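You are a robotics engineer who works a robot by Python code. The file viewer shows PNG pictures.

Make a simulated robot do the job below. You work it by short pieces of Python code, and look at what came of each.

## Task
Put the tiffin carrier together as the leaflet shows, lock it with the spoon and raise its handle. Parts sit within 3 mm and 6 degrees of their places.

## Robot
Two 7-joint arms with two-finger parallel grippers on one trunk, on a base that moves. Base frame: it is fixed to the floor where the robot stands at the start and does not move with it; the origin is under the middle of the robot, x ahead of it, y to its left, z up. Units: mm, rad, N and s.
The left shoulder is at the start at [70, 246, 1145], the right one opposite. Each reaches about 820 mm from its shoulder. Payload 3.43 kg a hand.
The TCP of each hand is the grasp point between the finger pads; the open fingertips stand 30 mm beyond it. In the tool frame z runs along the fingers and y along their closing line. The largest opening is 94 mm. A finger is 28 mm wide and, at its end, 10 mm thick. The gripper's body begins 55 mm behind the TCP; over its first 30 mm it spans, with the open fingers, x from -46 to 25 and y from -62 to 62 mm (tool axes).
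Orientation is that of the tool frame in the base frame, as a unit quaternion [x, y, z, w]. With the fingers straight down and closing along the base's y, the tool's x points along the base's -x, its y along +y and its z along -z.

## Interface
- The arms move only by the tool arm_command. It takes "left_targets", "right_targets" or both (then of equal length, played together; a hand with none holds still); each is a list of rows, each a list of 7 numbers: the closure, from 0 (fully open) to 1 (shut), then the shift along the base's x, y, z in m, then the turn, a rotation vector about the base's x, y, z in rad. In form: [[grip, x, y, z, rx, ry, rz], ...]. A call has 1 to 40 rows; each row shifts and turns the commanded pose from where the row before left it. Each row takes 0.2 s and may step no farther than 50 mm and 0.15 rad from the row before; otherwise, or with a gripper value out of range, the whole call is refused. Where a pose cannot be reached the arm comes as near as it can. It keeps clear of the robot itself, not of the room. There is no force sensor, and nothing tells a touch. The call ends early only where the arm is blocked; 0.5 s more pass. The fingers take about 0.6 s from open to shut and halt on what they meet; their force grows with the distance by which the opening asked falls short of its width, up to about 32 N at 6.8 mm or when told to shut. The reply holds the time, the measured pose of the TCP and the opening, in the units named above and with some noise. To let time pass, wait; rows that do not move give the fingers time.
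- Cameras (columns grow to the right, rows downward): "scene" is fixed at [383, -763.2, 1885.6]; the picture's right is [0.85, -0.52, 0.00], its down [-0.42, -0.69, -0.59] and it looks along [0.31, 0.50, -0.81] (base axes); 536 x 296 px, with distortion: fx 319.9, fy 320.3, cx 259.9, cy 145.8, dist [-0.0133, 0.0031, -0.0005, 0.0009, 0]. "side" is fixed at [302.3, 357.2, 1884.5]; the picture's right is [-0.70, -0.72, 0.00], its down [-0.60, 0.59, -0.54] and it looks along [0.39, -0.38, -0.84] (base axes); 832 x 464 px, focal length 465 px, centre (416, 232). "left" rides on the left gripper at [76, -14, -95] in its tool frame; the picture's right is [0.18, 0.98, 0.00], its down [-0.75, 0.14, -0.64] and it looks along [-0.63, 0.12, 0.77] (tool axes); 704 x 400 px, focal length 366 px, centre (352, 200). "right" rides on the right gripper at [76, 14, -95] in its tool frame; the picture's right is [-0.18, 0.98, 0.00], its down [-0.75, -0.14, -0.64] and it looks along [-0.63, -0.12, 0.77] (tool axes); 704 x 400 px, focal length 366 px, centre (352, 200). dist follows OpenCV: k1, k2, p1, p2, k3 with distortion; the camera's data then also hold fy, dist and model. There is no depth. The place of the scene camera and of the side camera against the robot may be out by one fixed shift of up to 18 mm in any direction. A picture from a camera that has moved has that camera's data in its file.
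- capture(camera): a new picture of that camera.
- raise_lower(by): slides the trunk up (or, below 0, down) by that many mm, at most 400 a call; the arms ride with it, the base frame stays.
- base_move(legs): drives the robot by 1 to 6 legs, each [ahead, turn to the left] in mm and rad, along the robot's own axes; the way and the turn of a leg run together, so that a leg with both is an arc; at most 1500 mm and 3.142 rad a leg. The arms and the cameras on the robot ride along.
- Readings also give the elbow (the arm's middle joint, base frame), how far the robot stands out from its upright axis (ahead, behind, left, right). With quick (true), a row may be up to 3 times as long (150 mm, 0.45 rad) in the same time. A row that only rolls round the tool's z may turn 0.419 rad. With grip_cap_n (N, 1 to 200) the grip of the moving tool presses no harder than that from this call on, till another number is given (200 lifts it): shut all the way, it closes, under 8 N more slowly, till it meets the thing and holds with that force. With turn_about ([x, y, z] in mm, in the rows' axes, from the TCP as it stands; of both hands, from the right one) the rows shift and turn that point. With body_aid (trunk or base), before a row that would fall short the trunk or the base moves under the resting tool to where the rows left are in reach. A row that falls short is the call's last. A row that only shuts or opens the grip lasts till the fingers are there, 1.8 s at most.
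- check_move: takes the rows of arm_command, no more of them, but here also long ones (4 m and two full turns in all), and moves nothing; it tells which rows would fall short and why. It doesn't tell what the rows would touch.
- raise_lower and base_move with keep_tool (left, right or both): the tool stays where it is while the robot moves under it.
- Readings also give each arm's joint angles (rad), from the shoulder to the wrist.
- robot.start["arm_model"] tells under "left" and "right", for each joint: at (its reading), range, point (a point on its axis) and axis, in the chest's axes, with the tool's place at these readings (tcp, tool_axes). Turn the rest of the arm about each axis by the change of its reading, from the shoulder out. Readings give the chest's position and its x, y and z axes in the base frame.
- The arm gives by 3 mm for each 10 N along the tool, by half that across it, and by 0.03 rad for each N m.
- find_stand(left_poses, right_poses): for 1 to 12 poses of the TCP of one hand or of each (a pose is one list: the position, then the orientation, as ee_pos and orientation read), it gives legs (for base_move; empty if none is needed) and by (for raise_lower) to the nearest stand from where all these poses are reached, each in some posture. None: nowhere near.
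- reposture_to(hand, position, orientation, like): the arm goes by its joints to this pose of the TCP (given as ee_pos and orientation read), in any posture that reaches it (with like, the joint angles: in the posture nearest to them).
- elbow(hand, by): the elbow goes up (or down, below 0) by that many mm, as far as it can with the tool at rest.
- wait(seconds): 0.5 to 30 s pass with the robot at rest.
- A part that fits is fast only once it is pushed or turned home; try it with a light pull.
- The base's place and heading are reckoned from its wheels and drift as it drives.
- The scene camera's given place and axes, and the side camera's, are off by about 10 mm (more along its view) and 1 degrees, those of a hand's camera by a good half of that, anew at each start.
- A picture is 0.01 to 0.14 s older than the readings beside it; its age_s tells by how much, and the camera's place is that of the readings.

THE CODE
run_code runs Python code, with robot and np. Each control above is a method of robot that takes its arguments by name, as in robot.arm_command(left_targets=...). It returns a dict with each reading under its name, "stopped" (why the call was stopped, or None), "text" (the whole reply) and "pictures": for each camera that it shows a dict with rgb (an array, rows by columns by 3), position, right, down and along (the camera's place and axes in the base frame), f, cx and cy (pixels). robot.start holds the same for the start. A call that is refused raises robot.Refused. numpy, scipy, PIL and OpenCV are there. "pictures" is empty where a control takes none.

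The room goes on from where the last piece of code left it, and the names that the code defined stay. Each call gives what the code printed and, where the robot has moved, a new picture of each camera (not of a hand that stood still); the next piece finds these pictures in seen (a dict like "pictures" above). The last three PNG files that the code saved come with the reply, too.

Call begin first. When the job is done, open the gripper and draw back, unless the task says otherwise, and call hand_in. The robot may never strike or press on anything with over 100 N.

Request:
begin()

```text
The code runs in /workdir/runs/start0.
time: 0.0
left_ee_pos: [259.5, 134.8, 1198.1]
left_orientation: [0.0, 1.0, -0.001, 0.0]
left_opening: 94.0
left_joint angles: [2.342, 0.89, 1.703, 2.236, 1.614, 2.258, -2.468]
left_elbow: [212.2, 453.6, 1289.7]
right_ee_pos: [339.3, -115.8, 1236.6]
right_orientation: [-0.001, 1.0, 0.001, 0.001]
right_opening: 94.1
right_joint angles: [2.96, 0.559, 0.925, 1.908, 0.148, -1.929, 1.574]
right_elbow: [135.6, -380.1, 1400.1]
trunk travel left (down, up): [-725.0, 115.0]
robot x, y, heading: [4.3, -3.6, 0.002]
stands out: [394.0, 272.0, 519.0, 454.0]
chest position: [1.2, 0.2, 1145.5]
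chest axes: [[1.0, 0.0, -0.0001], [0.0, 1.0, 0.0], [0.0001, 0.0, 1.0]]
at 0 s; pictures: scene, right, left, side
```

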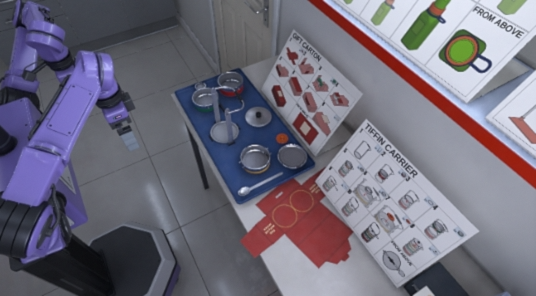

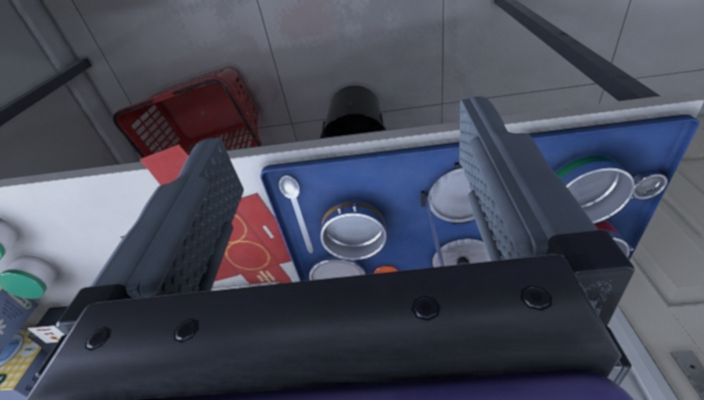

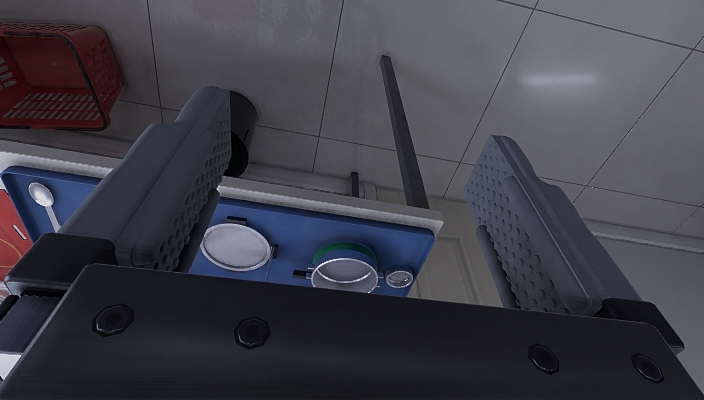

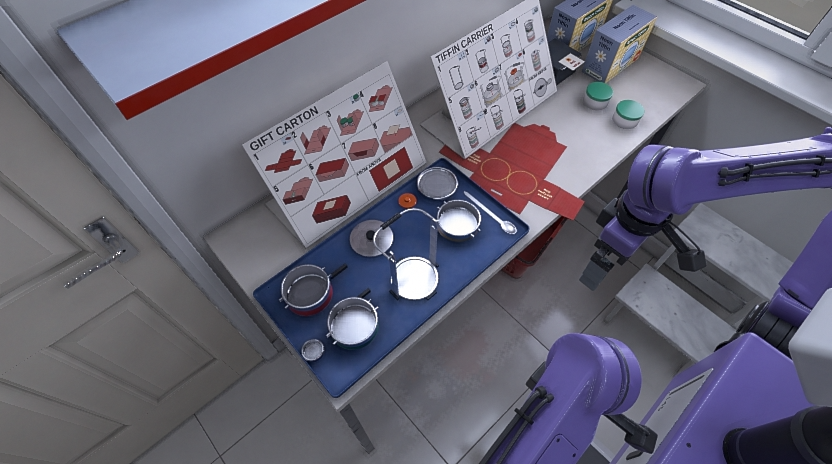

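```python
from PIL import Image
import cv2, os
print(robot.start.keys())
print(robot.start['arm_model'])
P=robot.start['pictures']
for k,v in P.items():
    print(k,{a:(b if a!='rgb' else b.shape) for a,b in v.items()})
def crop(p,box,s,name):
    im=Image.fromarray(p['rgb'] if isinstance(p,dict) else p).crop(box)
    im=im.resize((int(im.width*s),int(im.height*s)),Image.LANCZOS); im.save(name)
crop(P['side'],(410,0,590,170),6,'a.png')
crop(P['side'],(240,140,540,410),4,'b.png')
crop(P['scene'],(300,110,490,296),5,'c.png')
```

```text
dict_keys(['stopped', 'text', 'time', 'left_ee_pos', 'left_orientation', 'left_opening', 'left_joint angles', 'left_elbow', 'right_ee_pos', 'right_orientation', 'right_opening', 'right_joint angles', 'right_elbow', 'trunk travel left (down, up)', 'robot x, y, heading', 'stands out', 'chest position', 'chest axes', 'pictures', 'arm_model'])
{'left': {'at': [2.34241, 0.89029, 1.70431, 2.23664, 1.61408, 2.25793, -2.46807], 'range': [[-1.15192, 2.96706], [-0.40143, 2.56563], [-2.56563, 2.56563], [0.03491, 2.51327], [-2.86234, 2.86234], [-2.86234, 2.86234], [-3.00197, 3.00197]], 'point': [[69.9, 177.0, 0.1], [69.9, 246.3, 0.1], [109.1, 313.8, 38.2], [214.1, 452.8, 145.9], [241.9, 355.6, 191.9], [260.7, 134.9, 243.4], [260.7, 134.8, 188.4]], 'axis': [[0.0, -1.0, 0.0], [-0.6973, 0.0, 0.7168], [-0.451, -0.7773, -0.4387], [0.7652, -0.0837, -0.6383], [-0.0827, 0.9705, -0.2264], [0.5396, 0.6778, 0.4993], [0.0002, 0.0011, 1.0]], 'slides': [False, False, False, False, False, False, False], 'tcp': [260.6, 134.7, 53.4], 'tool_axes': [[-1.0, -0.0009, 0.0002], [-0.0008, 1.0, -0.0011], [-0.0002, -0.0011, -1.0]]}, 'right': {'at': [2.96008, 0.55851, 0.9245, 1.90817, 0.14818, -1.92859, 1.57411], 'range': [[-1.15192, 2.96706], [-0.40143, 2.56563], [-2.56563, 2.56563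], [0.03491, 2.51327], [-2.86234, 2.86234], [-2.86234, 2.86234], [-3.00197, 3.00197]], 'point': [[69.9, -177.1, 0.1], [69.9, -246.3, 0.1], [83.2, -292.3, 72.5], [134.0, -379.7, 250.7], [207.0, -300.7, 278.6], [339.0, -115.5, 281.7], [339.1, -115.4, 226.7]], 'axis': [[0.0, -1.0, 0.0], [0.9836, 0.0, -0.1804], [0.153, -0.5299, 0.8341], [-0.7277, 0.5107, 0.4579], [0.5803, 0.8143, 0.014], [0.8667, 0.0052, -0.4989], [0.0015, 0.0008, -1.0]], 'slides': [False, False, False, False, False, False, False], 'tcp': [339.2, -115.3, 91.7], 'tool_axes': [[-1.0, -0.0022, -0.0015], [-0.0022, 1.0, 0.0008], [0.0015, 0.0008, -1.0]]}}
scene {'position': array([ 383. , -763.2, 1885.6]), 'right': array([ 0.8515, -0.5244,  0.    ]), 'down': array([-0.4241, -0.6887, -0.588 ]), 'along': array([ 0.3083,  0.5007, -0.8088]), 'f': 319.9, 'cx': 259.9, 'cy': 145.8, 'fy': 320.3, 'dist': array([-0.0133,  0.0031, -0.0005,  0.0009,  0.    ]), 'model': 'radial', 'age_s': 0.055, 'rgb': (296, 536, 3)}
right {'position': array([ 263.8, -101.4, 1330.4]), 'right': array([1.808e-01, 9.835e-01, 9.000e-04]), 'down': array([ 0.7537, -0.139 ,  0.6424]), 'along': array([ 0.6319, -0.1154, -0.7664]), 'f': 366.2, 'cx': 352.0, 'cy': 200.0, 'age_s': 0.036, 'rgb': (400, 704, 3)}
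left {'position': array([ 185.7,  122.2, 1292.6]), 'right': array([-1.853e-01,  9.826e-01,  4.000e-04]), 'down': array([0.7535, 0.1419, 0.6419]), 'along': array([ 0.6307,  0.1193, -0.7668]), 'f': 366.2, 'cx': 352.0, 'cy': 200.0, 'age_s': 0.027, 'rgb': (400, 704, 3)}
side {'position': array([ 302.3,  357.2, 1884.5]), 'right': array([-0.6989, -0.7152,  0.    ]), 'down': array([-0.6019,  0.5883, -0.54  ]), 'along': array([ 0.3862, -0.3774, -0.8417]), 'f': 464.6, 'cx': 416.0, 'cy': 232.0, 'age_s': 0.089, 'rgb': (464, 832, 3)}
at 0 s; pictures: a.png, b.png, c.png
```

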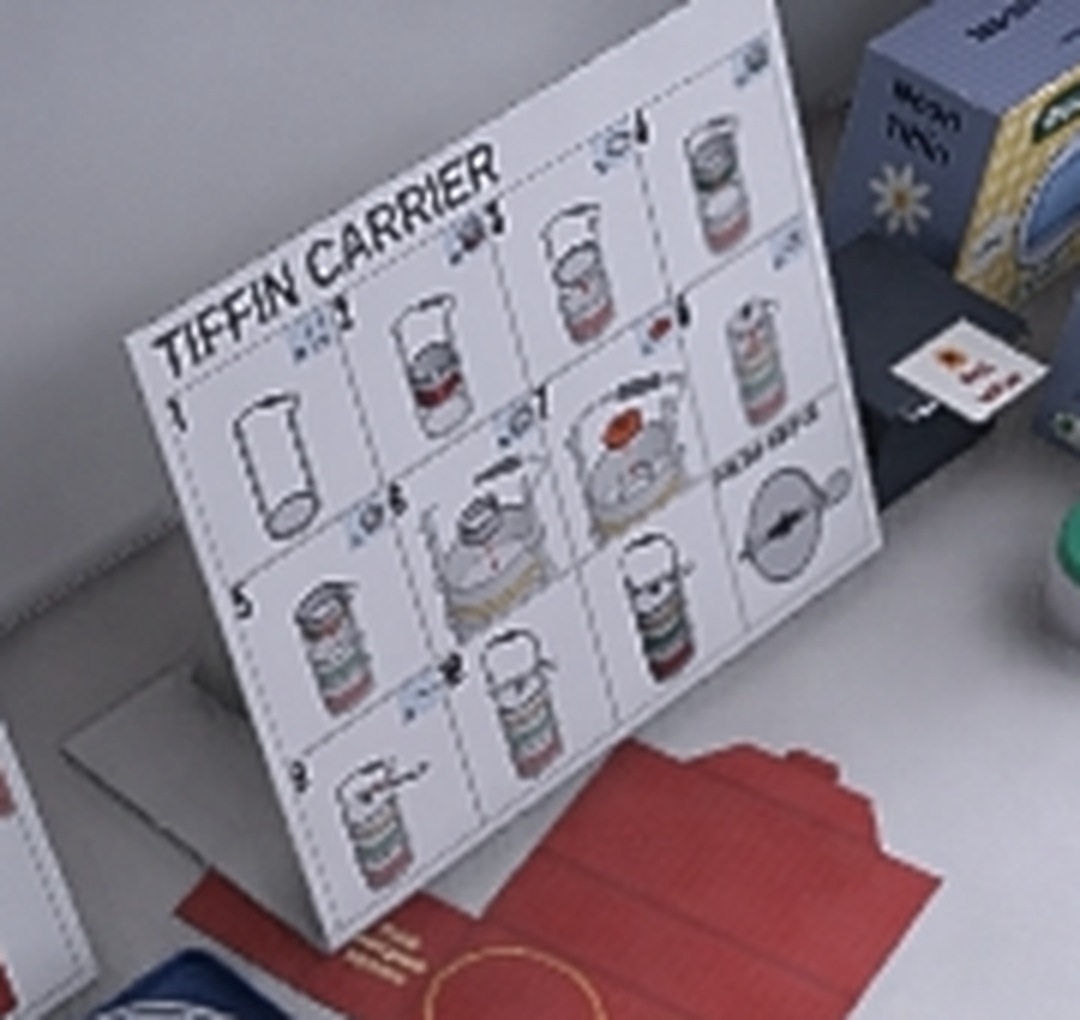

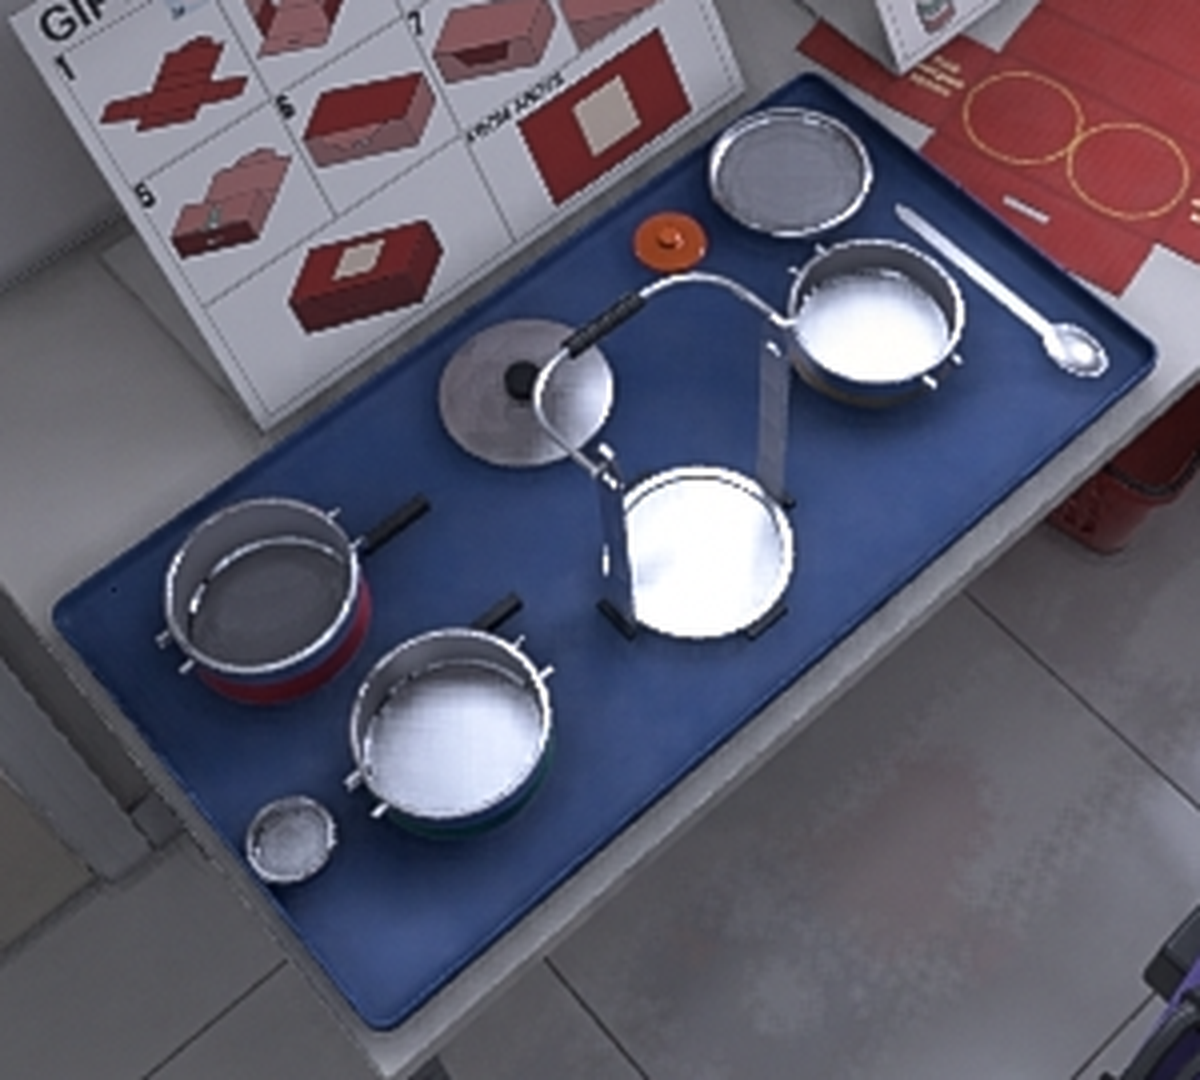

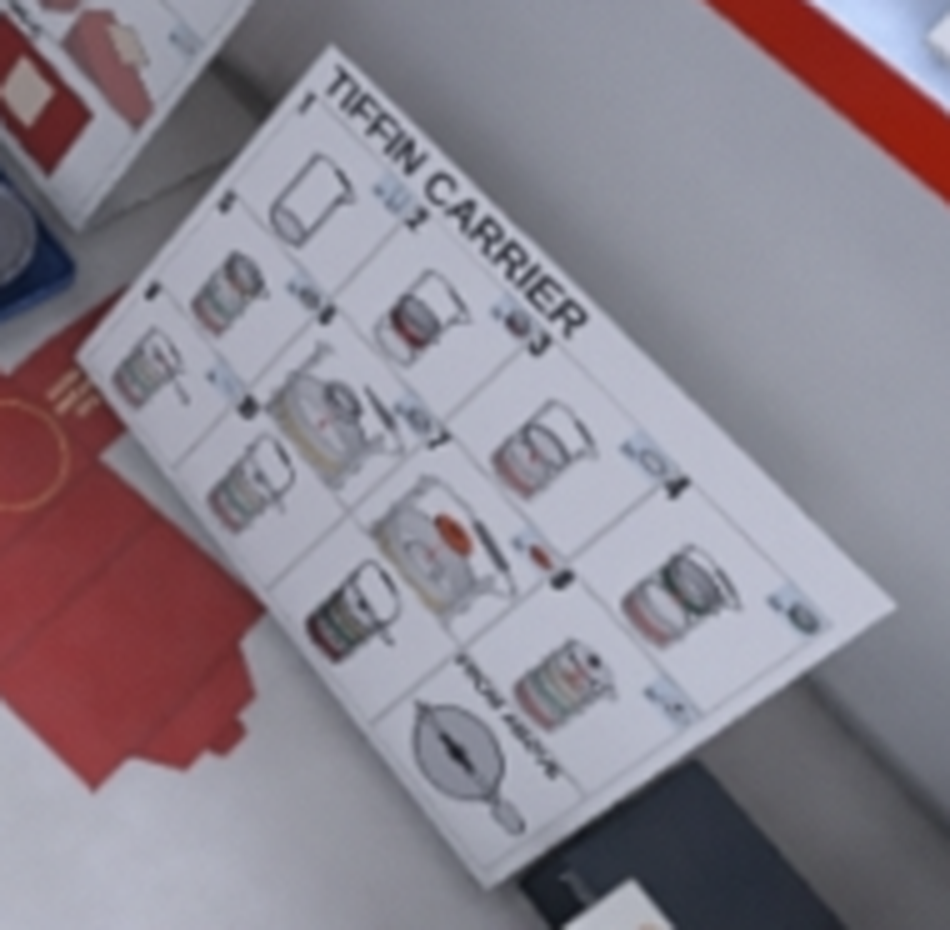

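```python
from scipy.spatial.transform import Rotation as Rot
def ray(p,u,v):
    x=(u-p['cx'])/p['f']; y=(v-p['cy'])/p.get('fy',p['f'])
    if 'dist' in p:
        K=np.array([[p['f'],0,p['cx']],[0,p['fy'],p['cy']],[0,0,1]])
        x,y=cv2.undistortPoints(np.array([[[u,v]]],float),K,np.array(p['dist']))[0,0]
    d=p['along']+x*p['right']+y*p['down']
    return np.array(p['position'],float),d/np.linalg.norm(d)
def onz(p,u,v,z):
    o,d=ray(p,u,v); return o+d*(z-o[2])/d[2]
def tri(*obs):
    A=np.zeros((3,3));b=np.zeros(3);rs=[]
    for p,u,v in obs:
        o,d=ray(p,u,v);M=np.eye(3)-np.outer(d,d);A+=M;b+=M@o;rs.append((o,M))
    X=np.linalg.solve(A,b)
    return X,[round(float(np.linalg.norm(M@(X-o))),1) for o,M in rs]
def proj(p,X):
    X=np.asarray(X,float);d=X-p['position']
    z=d@p['along'];x=d@p['right']/z;y=d@p['down']/z
    if 'dist' in p:
        k1,k2,p1,p2,k3=p['dist'];r2=x*x+y*y;s=1+k1*r2+k2*r2*r2
        x,y=x*s+2*p1*x*y+p2*(r2+2*x*x),y*s+p1*(r2+2*y*y)+2*p2*x*y
    return np.stack([p['cx']+p['f']*x,p['cy']+p.get('fy',p['f'])*y],-1)
np.set_printoptions(precision=1,suppress=True)
S,C=P['side'],P['scene']
pts={'orange':((407,200),(282,138)),'lidknob':((370,235),(259,114)),'spoonbowl':((509,227),(244,191)),'spoontip':((464,192),(282,173)),
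'leafTL':((431,56),(366,119)),'leafBL':((465,158),(315,181)),'leafBR':((557,91),(397,287)),'base':((415,278),(225,131)),'plate':((437,183),(292,155)),
'giftTL':((243,143),(294,29)),'giftTR':((388,62),(362,94)),'giftBR':((426,163),(316,156))}
for k,(a,b) in pts.items(): print(k,*tri((S,*a),(C,*b)))
crop(C,(165,55,335,215),6,'c.png')
```

```text
orange [ 860.4 -151.2  873.4] [3.2, 3.2]
lidknob [843.   -2.3 882.4] [4.7, 4.7]
spoonbowl [ 611.5 -278.3  877.1] [4.4, 4.4]
spoontip [ 771.9 -283.7  869.9] [2.6, 2.6]
leafTL [1004.4 -381.5 1130.2] [1.2, 1.2]
leafBL [ 853.1 -375.7  872.3] [3.3, 3.3]
leafBR [ 836.5 -791.5  878.8] [4.3, 4.3]
base [680.   -1.8 873.8] [6.8, 6.8]
plate [ 840.5 -245.1  884.2] [4.7, 4.7]
giftTL [1089.4  126.5 1124.7] [2.2, 2.2]
giftTR [1069.8 -291.3 1126.2] [2.7, 2.7]
giftBR [ 925.2 -287.3  864.4] [5.1, 5.1]
at 0 s; pictures: c.png
```

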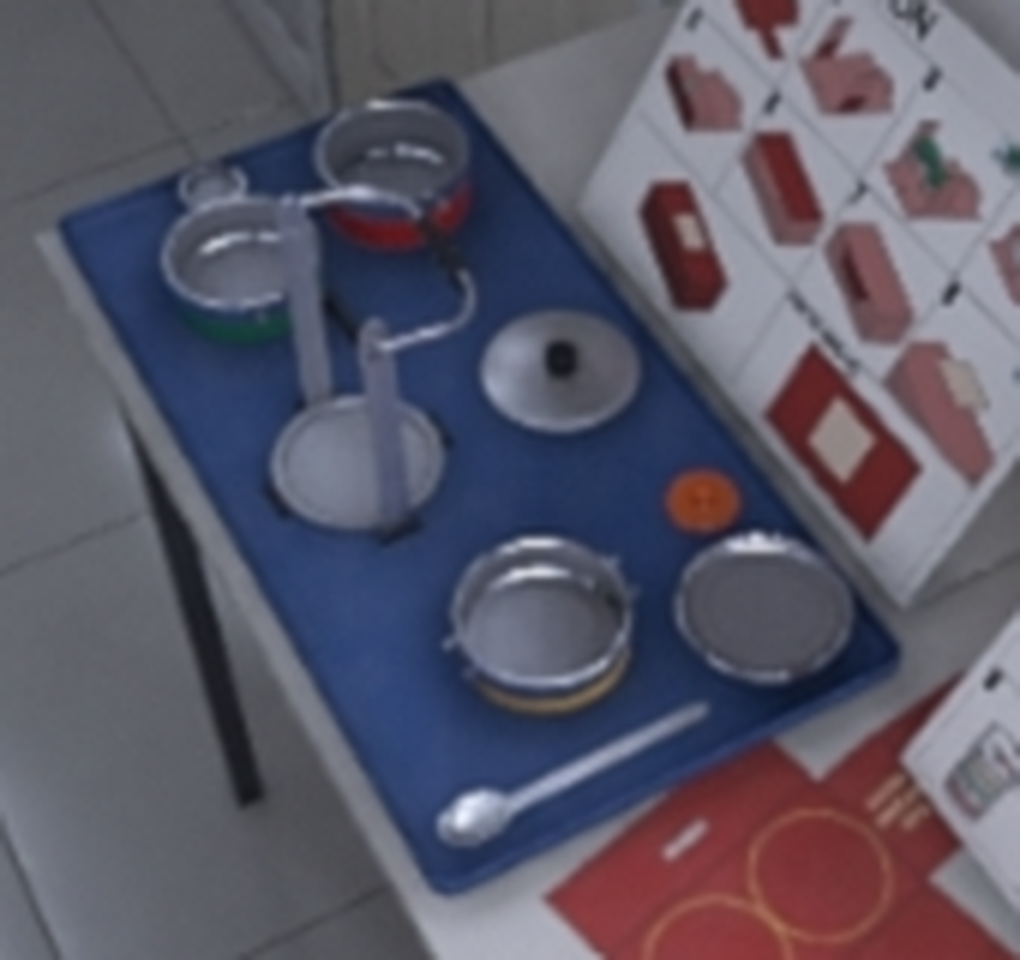

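```python
np.set_printoptions(precision=2,suppress=True,linewidth=150)
st=dict(robot.start); G={'left':0.0,'right':0.0}
def upd(r):
    global st
    for k,v in r.items():
        if k not in('pictures',): st[k]=v
    return r
def pos(h): return np.array(st[h+'_ee_pos'],float)
def ori(h): return Rot.from_quat(st[h+'_orientation'])
RD=Rot.from_quat([0,1,0,0])
def RZ(deg): return Rot.from_euler('z',deg,degrees=True)
def RY(deg): return Rot.from_euler('y',deg,degrees=True)
def RX(deg): return Rot.from_euler('x',deg,degrees=True)
def mkrows(p0,R0,p1,R1,g,step=40,astep=0.13):
    d=(np.asarray(p1,float)-p0); rv=(R1*R0.inv()).as_rotvec()
    n=int(max(1,np.ceil(np.linalg.norm(d)/step),np.ceil(np.linalg.norm(rv)/astep)))
    return [[float(g)]+list(map(float,d/n/1000))+list(map(float,rv/n))]*n
def status(h):
    return f"{h} pos {pos(h)} rot(vs down) {np.degrees((ori(h)*RD.inv()).as_rotvec())} open {st[h+'_opening']} q {st[h+'_joint angles']} elbow {st[h+'_elbow']} chest {st['chest position']} t {st['time']}"
def send(h,rows,**kw):
    r=None
    for i in range(0,len(rows),40):
        r=upd(robot.arm_command(**{h+'_targets':rows[i:i+40]},**kw))
        if r['stopped']: print('STOPPED',r['stopped']); break
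    return r
def goto(h,p,R=None,g=None,step=40,astep=0.13,v=True,**kw):
    if g is not None: G[h]=g
    if R is None: R=ori(h)
    r=send(h,mkrows(pos(h),ori(h),p,R,G[h],step,astep),**kw)
    if v: print(status(h))
    return r
def chk(h,*way):
    p0,R0=pos(h),ori(h);rows=[]
    for p,R in way:
        rows+=mkrows(p0,R0,p,R,G[h],1000,1.5);p0,R0=np.array(p,float),R
    r=robot.check_move(**{h+'_targets':rows}); print(r['text'])
def cap(c):
    r=upd(robot.capture(camera=c)); return r['pictures'][c]
print(robot.start['text'])
chk('right',([600,-480,1230],RY(-30)*RD))
print(robot.find_stand(right_poses=[[860,-150,880,0,1,0,0],[840,-245,880,0,1,0,0],[680,0,1200,0,1,0,0],[610,-280,880,0,1,0,0]],left_poses=[[860,200,900,0,1,0,0],[680,0,1200,0,1,0,0]])['text'])
for nm,(u,v) in {'a':(175,262),'b':(160,228),'c':(100,232),'d':(165,290)}.items(): print(nm,onz(C,u,v,200),onz(C,u,v,100))
```

```text
time: 0.0
left_ee_pos: [259.5, 134.8, 1198.1]
left_orientation: [0.0, 1.0, -0.001, 0.0]
left_opening: 94.0
left_joint angles: [2.342, 0.89, 1.703, 2.236, 1.614, 2.258, -2.468]
left_elbow: [212.2, 453.6, 1289.7]
right_ee_pos: [339.3, -115.8, 1236.6]
right_orientation: [-0.001, 1.0, 0.001, 0.001]
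right_opening: 94.1
right_joint angles: [2.96, 0.559, 0.925, 1.908, 0.148, -1.929, 1.574]
right_elbow: [135.6, -380.1, 1400.1]
trunk travel left (down, up): [-725.0, 115.0]
robot x, y, heading: [4.3, -3.6, 0.002]
stands out: [394.0, 272.0, 519.0, 454.0]
chest position: [1.2, 0.2, 1145.5]
chest axes: [[1.0, 0.0, -0.0001], [0.0, 1.0, 0.0], [0.0001, 0.0, 1.0]]
every row is in reach
legs: [[300.0, 0.0]]
by: 0.0
a [ 262.63 -121.08  200.  ] [255.49 -82.99 100.  ]
b [264.14  92.95 200.  ] [257.08 143.74 100.  ]
c [-25.5  243.17 200.  ] [-49.74 302.88 100.  ]
d [ 167.24 -221.33  200.  ] [ 154.44 -189.18  100.  ]
at 0 s; pictures: scene, side
```

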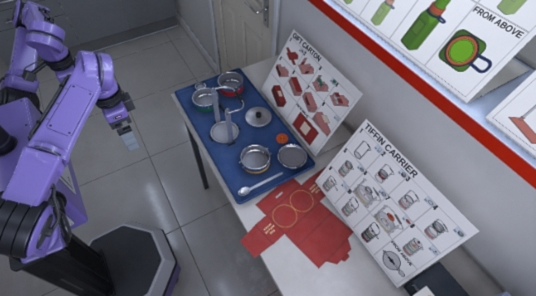

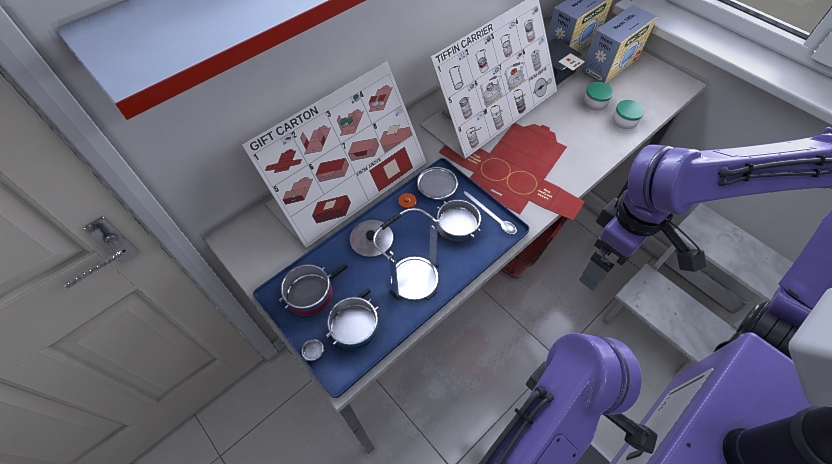

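```python
chk('right',([450,-400,1230],RY(-15)*RD),([680,-540,1180],RY(-25)*RD))
goto('right',[450,-400,1230],RY(-15)*RD)
r=goto('right',[680,-540,1180],RY(-25)*RD)
print(r['text'], r['pictures'].keys())
```

```text
right hand would fall short: row 2 (row 2: the arm is stretched; short by 18.0 mm and 0.017 rad; the last pose is in reach with the trunk moved by 50.0 mm; with body_aid the robot looks for a place from which the rows are in reach)
right pos [ 449.  -401.3 1232.7] rot(vs down) [  0.11 -14.82   0.23] open 94.1 q [2.681, 1.25, 1.07, 1.714, -0.405, -2.342, 1.306] elbow [132.9, -513.4, 1242.9] chest [1.1, 0.4, 1145.0] t 2.3
right pos [ 668.4 -529.8 1176.9] rot(vs down) [ -0.12 -24.49  -0.12] open 94.1 q [1.974, 0.565, 1.34, 0.185, -0.766, -1.819, 0.187] elbow [310.5, -377.0, 1241.3] chest [1.2, -0.2, 1145.1] t 4.5
time: 4.5
left_ee_pos: [259.5, 134.3, 1198.1]
left_orientation: [0.0, 1.0, 0.0, 0.0]
left_opening: 94.0
left_joint angles: [2.344, 0.89, 1.703, 2.236, 1.614, 2.258, -2.47]
left_elbow: [214.1, 454.3, 1291.2]
right_ee_pos: [668.4, -529.8, 1176.9]
right_orientation: [0.001, 0.977, -0.001, 0.212]
right_opening: 94.1
right_joint angles: [1.974, 0.565, 1.34, 0.185, -0.766, -1.819, 0.187]
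right_elbow: [310.5, -377.0, 1241.3]
right hand out of reach, approached as far as the arm can: row 7 (row 7: the arm is stretched; short by 16.0 mm and 0.017 rad)
right joints allow a turn about the tool's z of: [2.793, -3.142]
trunk travel left (down, up): [-725.0, 115.0]
robot x, y, heading: [4.3, -3.6, 0.002]
stands out: [694.0, 272.0, 519.0, 592.0]
chest position: [1.2, -0.2, 1145.1]
chest axes: [[1.0, -0.0001, -0.0001], [0.0001, 1.0, 0.0004], [0.0001, -0.0004, 1.0]] dict_keys([])
at 5 s; pictures: scene, right, side
```

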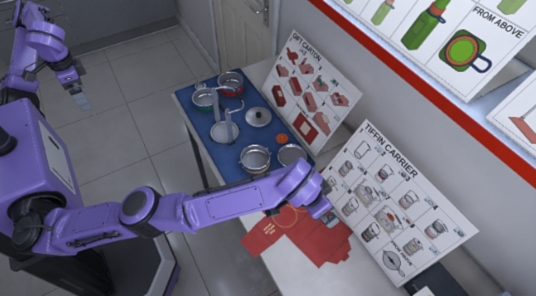

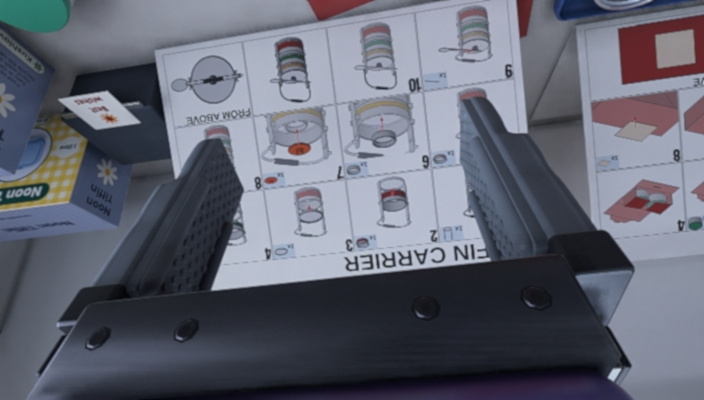

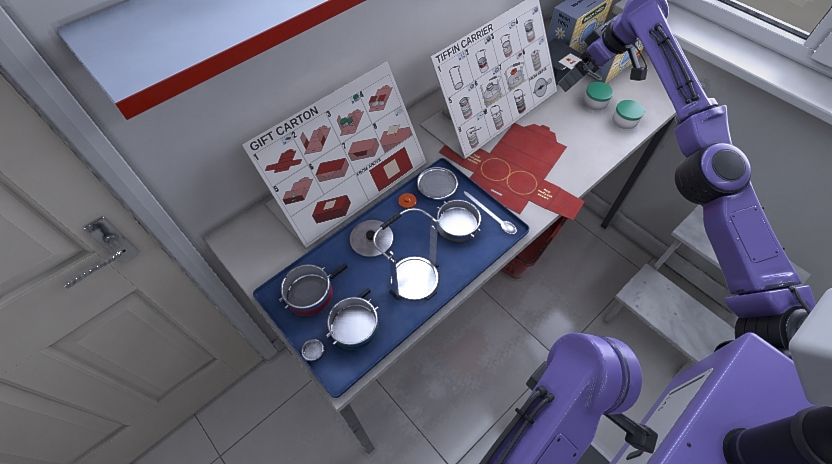

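```python
for nm,(u,v) in {'stool1':(617,297),'stool2':(648,264),'stool3':(700,385),'foot':(606,320),'basket':(510,276)}.items(): print(nm,[onz(S,u,v,z) for z in (0,220,400)])
R0=P['right']
for nm,(u,v) in {'basket1':(233,68),'basket2':(113,118),'bin':(355,87),'bin2':(322,133),'leg':(497,2)}.items(): print(nm,[onz(R0,u,v,z) for z in (0,220,400)])
im=Image.fromarray(seen['right']['rgb']).rotate(180).crop((160,110,560,400));im.resize((1400,1015),Image.LANCZOS).save('a.png')
```

```text
stool1 [array([ 301.53, -884.78,    0.  ]), array([ 301.62, -739.79,  220.  ]), array([ 301.69, -621.16,  400.  ])]
stool2 [array([  293.18, -1130.9 ,     0.  ]), array([ 294.24, -957.17,  220.  ]), array([ 295.11, -815.04,  400.  ])]
stool3 [array([-139.91, -790.38,    0.  ]), array([ -88.28, -656.41,  220.  ]), array([ -46.04, -546.8 ,  400.  ])]
foot [array([ 275.1 , -757.66,    0.  ]), array([ 278.28, -627.51,  220.  ]), array([ 280.88, -521.02,  400.  ])]
basket [array([ 698.67, -627.19,    0.  ]), array([ 652.4 , -512.27,  220.  ]), array([ 614.54, -418.25,  400.  ])]
basket1 [array([ 665.58, -614.36,    0.  ]), array([ 599.14, -529.53,  220.  ]), array([ 544.78, -460.13,  400.  ])]
basket2 [array([  767.91, -1162.05,     0.  ]), array([ 684.55, -986.66,  220.  ]), array([ 616.35, -843.15,  400.  ])]
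bin [array([ 816.59, -190.29,    0.  ]), array([ 725.18, -175.59,  220.  ]), array([ 650.39, -163.56,  400.  ])]
bin2 [array([ 984.97, -358.06,    0.  ]), array([ 865.71, -315.61,  220.  ]), array([ 768.14, -280.89,  400.  ])]
leg [array([617.46, 315.84,   0.  ]), array([558.98, 246.85, 220.  ]), array([511.13, 190.39, 400.  ])]
at 5 s; pictures: a.png
```

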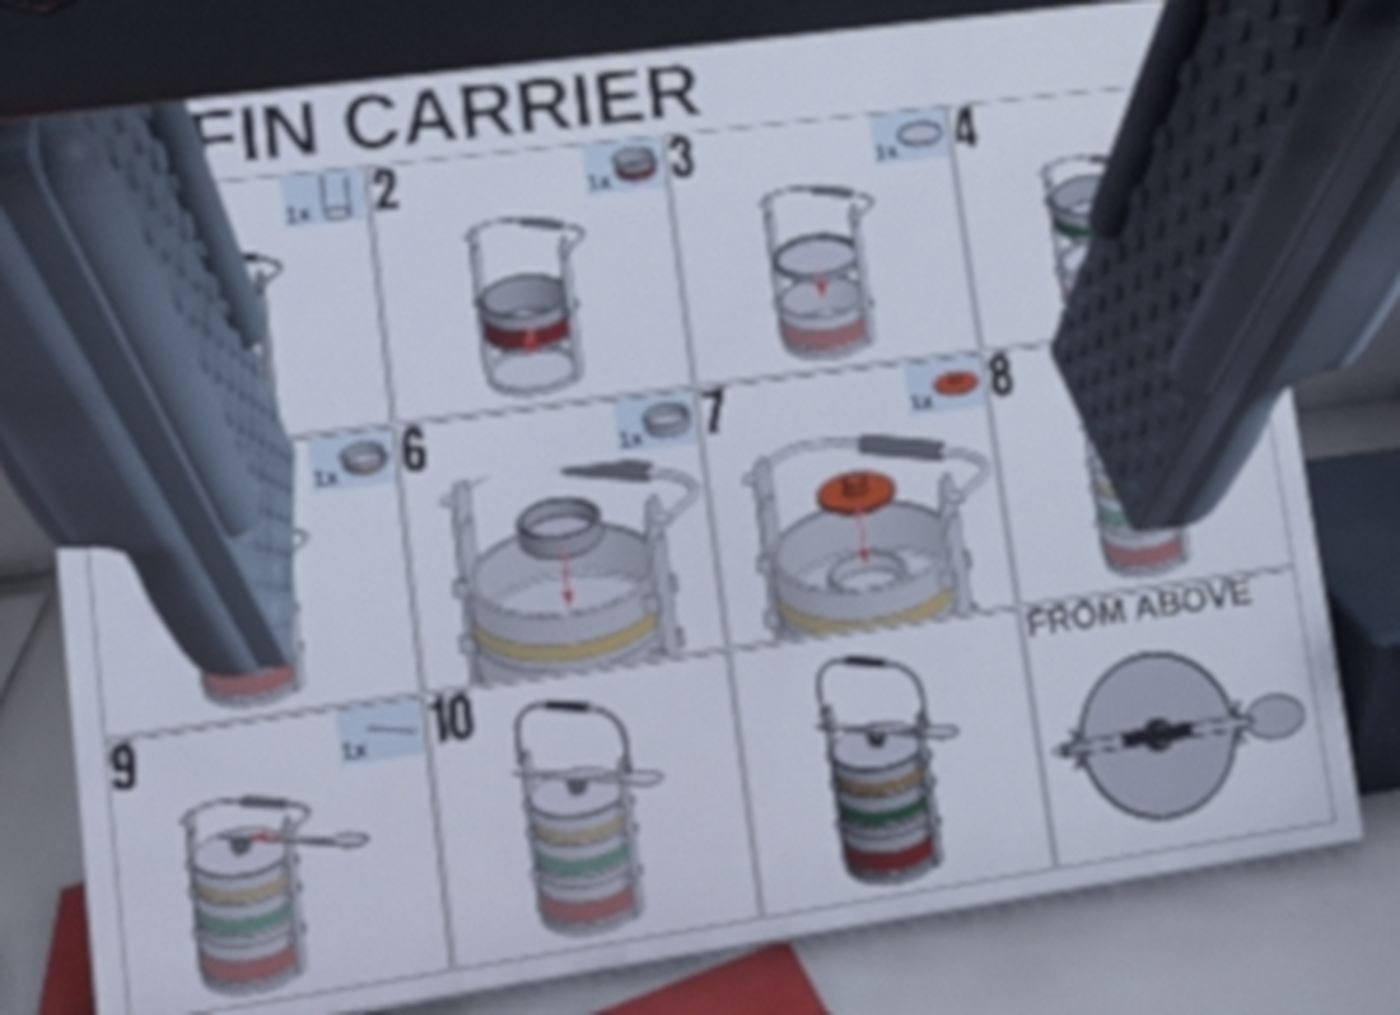

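```python
goto('right',[560,-520,1190],RY(-25)*RD)
r=upd(robot.base_move(legs=[[220,0]]));print(r['text'])
def up180(p,name,s=2,box=None):
    im=Image.fromarray(p['rgb']).rotate(180)
    if box: im=im.crop(box)
    im.resize((int(im.width*s),int(im.height*s)),Image.LANCZOS).save(name)
goto('right',[830,-560,1120],RY(-38)*RD)
L1=cap('right');up180(L1,'a.png',2.2,(60,100,704,400))
```

```text
right pos [ 560.3 -518.1 1191.6] rot(vs down) [  0.12 -25.18  -0.23] open 94.1 q [2.332, 1.204, 1.199, 1.278, -0.852, -1.862, 0.648] elbow [171.8, -509.3, 1229.4] chest [0.2, -0.2, 1146.8] t 6.2
time: 8.6
left_ee_pos: [483.2, 135.2, 1198.0]
left_orientation: [-0.001, 1.0, -0.001, -0.001]
left_opening: 94.0
left_joint angles: [2.339, 0.892, 1.703, 2.243, 1.614, 2.251, -2.463]
left_elbow: [438.4, 455.4, 1294.0]
right_ee_pos: [782.4, -518.0, 1191.8]
right_orientation: [0.001, 0.976, 0.001, 0.218]
right_opening: 94.1
right_joint angles: [2.332, 1.204, 1.199, 1.276, -0.848, -1.864, 0.646]
right_elbow: [394.3, -506.5, 1229.9]
trunk travel left (down, up): [-727.0, 113.0]
robot x, y, heading: [222.2, -0.4, 0.001]
stands out: [584.0, 272.0, 520.0, 583.0]
chest position: [222.0, -0.1, 1147.7]
chest axes: [[1.0, 0.0022, 0.0007], [-0.0022, 1.0, 0.0001], [-0.0007, -0.0001, 1.0]]
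right pos [ 830.6 -561.4 1121.7] rot(vs down) [  0.   -37.81  -0.12] open 94.1 q [2.161, 1.288, 1.178, 1.258, -1.068, -1.33, 0.323] elbow [389.1, -516.4, 1198.4] chest [223.3, -0.1, 1146.8] t 9.9
at 10 s; pictures: scene, right, left, side, a.png
```

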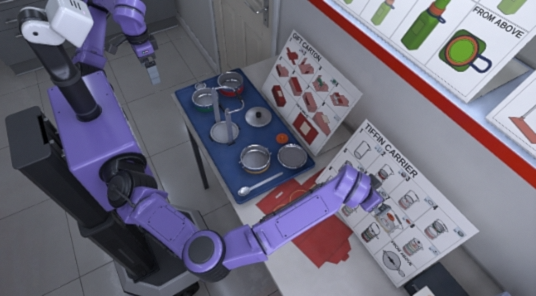

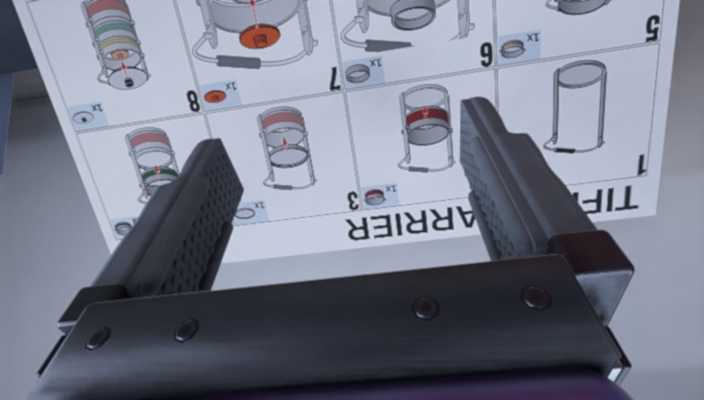

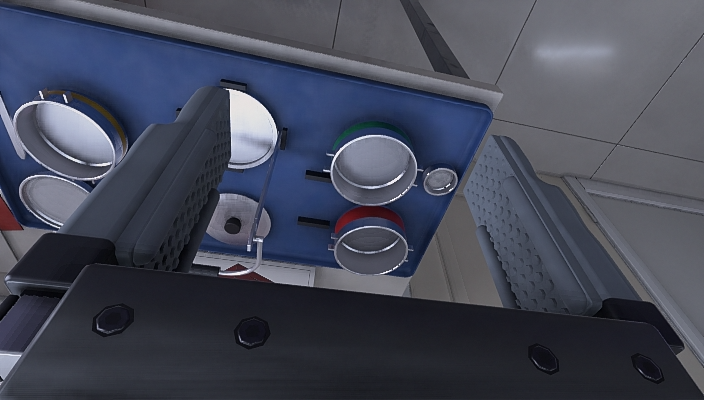

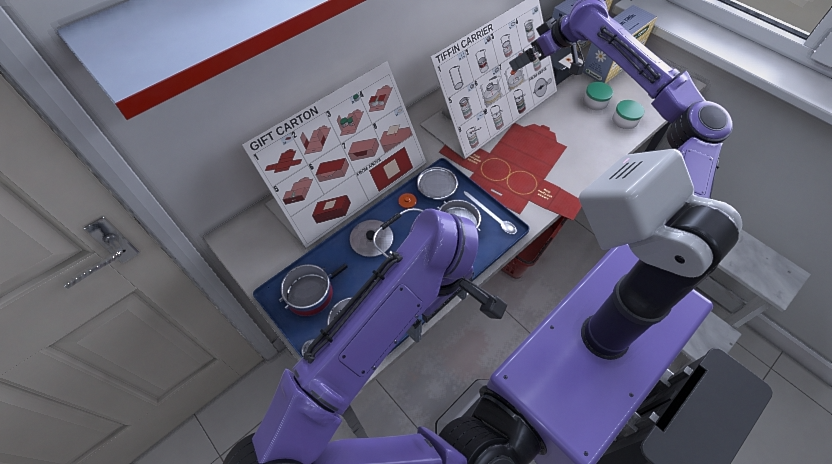

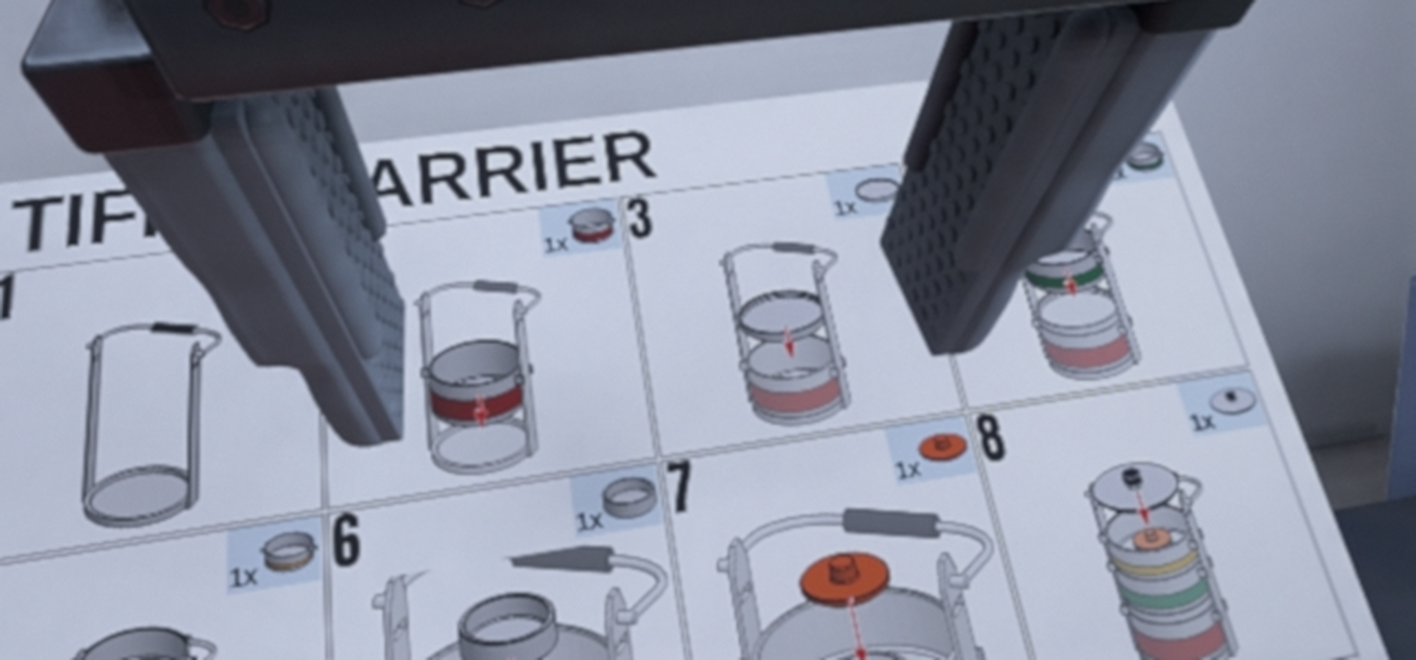

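```python
goto('right',[810,-540,1040],RY(-22)*RD)
L2=cap('right');up180(L2,'a.png',2.4,(60,130,704,400))
goto('right',[800,-660,1010],RY(-22)*RD)
L3=cap('right');up180(L3,'b.png',2.4,(60,130,704,400))
```

```text
right pos [ 809.7 -538.4 1039.6] rot(vs down) [ -0.23 -22.26   0.  ] open 94.1 q [2.103, 1.239, 1.059, 1.285, -0.998, -1.452, 0.428] elbow [403.8, -510.5, 1196.0] chest [223.3, -0.0, 1146.8] t 11.1
right pos [ 801.5 -659.3 1008.7] rot(vs down) [  0.12 -22.01  -0.12] open 94.1 q [1.927, 1.126, 1.066, 0.737, -0.752, -1.445, -0.042] elbow [438.4, -497.4, 1180.8] chest [222.8, 0.0, 1142.5] t 12.5
at 12 s; pictures: scene, right, side, a.png, b.png
```

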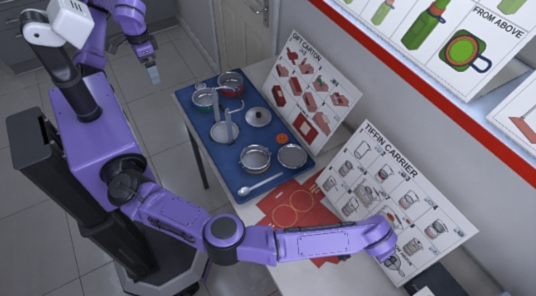

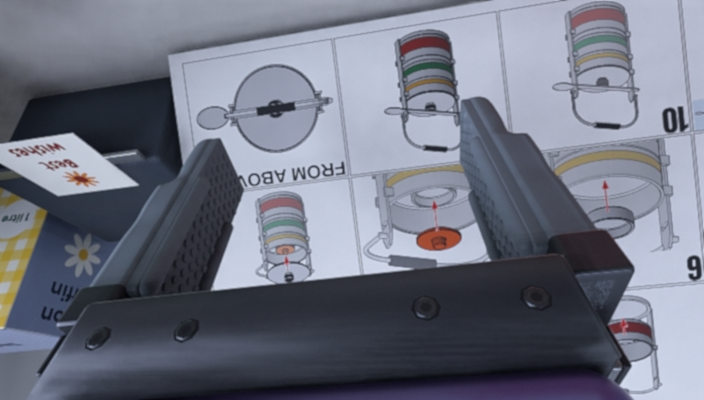

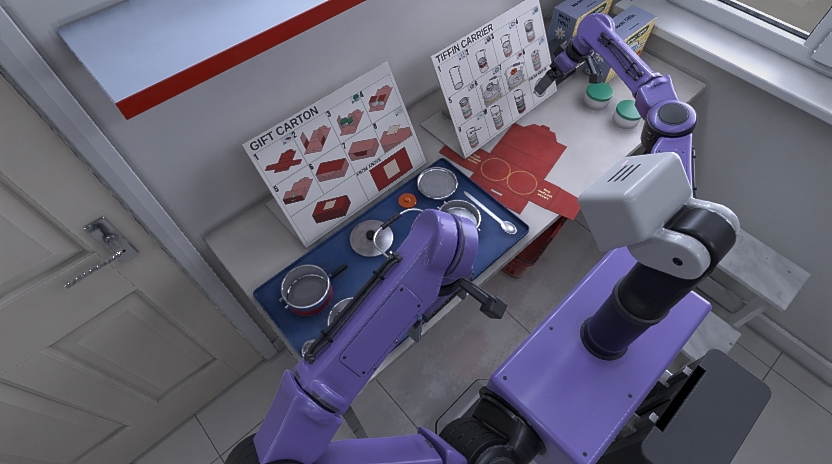

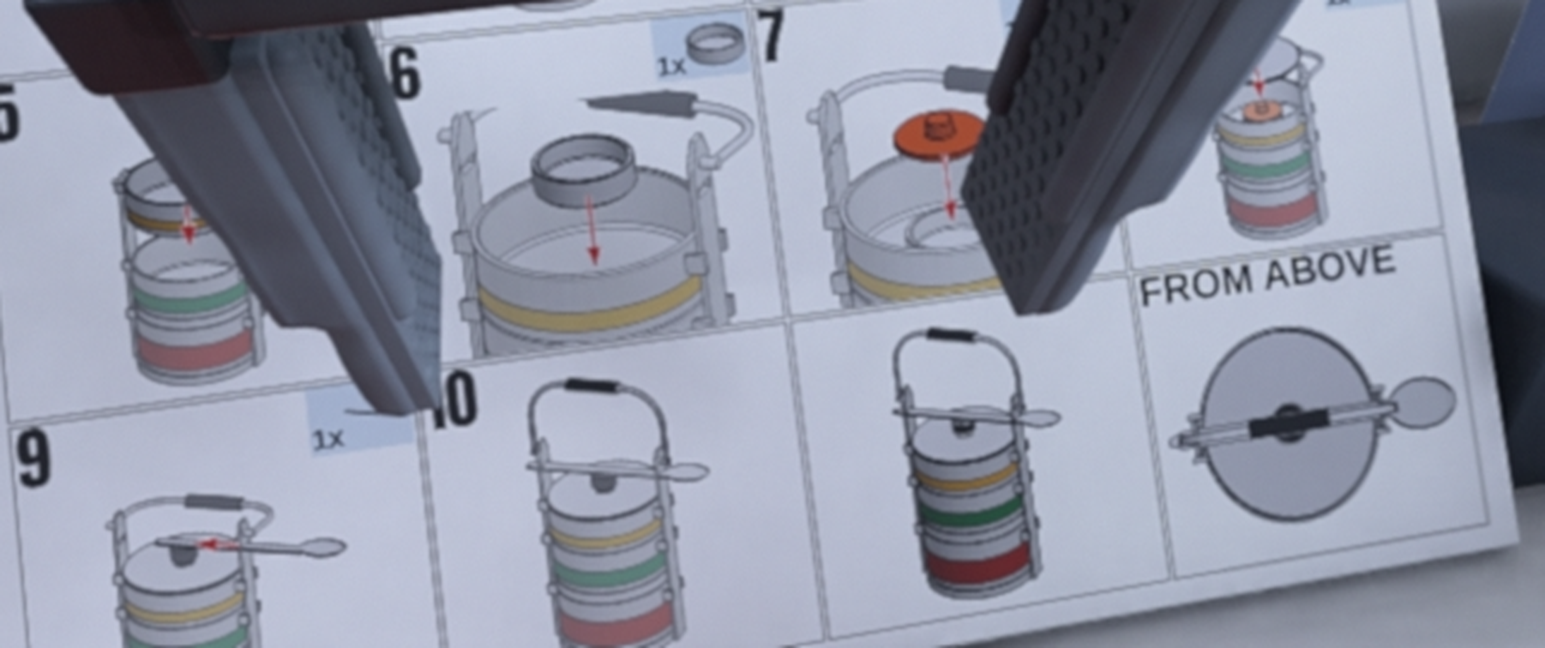

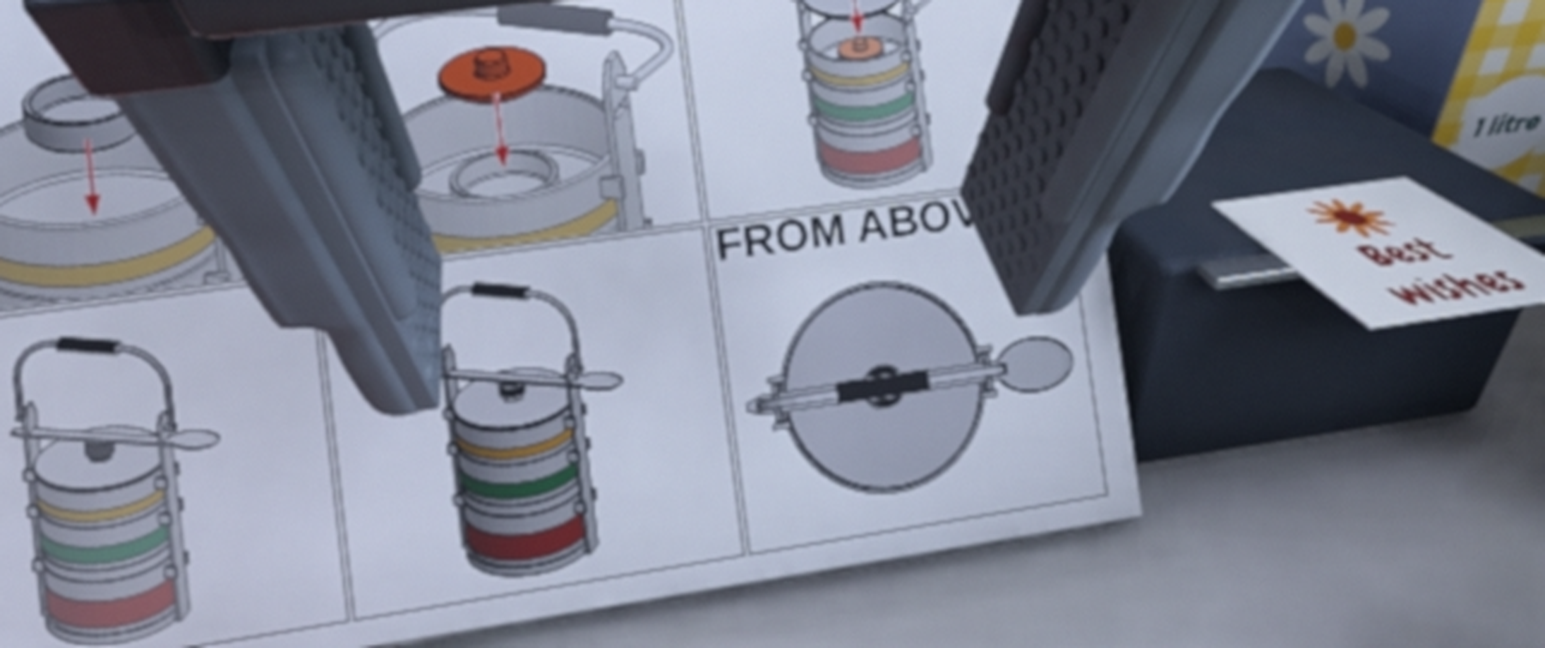

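```python
goto('right',[800,-470,990],RY(-20)*RD)
L4=cap('right');up180(L4,'a.png',3.5,(200,190,620,400))
goto('right',[820,-520,1080],RY(-30)*RD,v=False)
goto('right',[890,-620,1105],RY(-30)*RD)
L5=cap('right');up180(L5,'b.png',2.5,(60,120,704,400))
```

```text
right pos [ 800.6 -472.9  989.4] rot(vs down) [  0.23 -20.15   0.  ] open 94.1 q [2.103, 1.246, 0.974, 1.504, -1.093, -1.36, 0.609] elbow [401.6, -510.9, 1188.5] chest [222.5, -0.2, 1145.8] t 14.1
right pos [ 883.5 -610.6 1103.9] rot(vs down) [  0.12 -30.13   0.12] open 94.1 q [1.89, 0.756, 1.152, 0.271, -0.616, -1.524, -0.084] elbow [516.4, -424.5, 1204.4] chest [222.3, -0.2, 1145.8] t 16.8
at 17 s; pictures: scene, right, side, a.png, b.png
```

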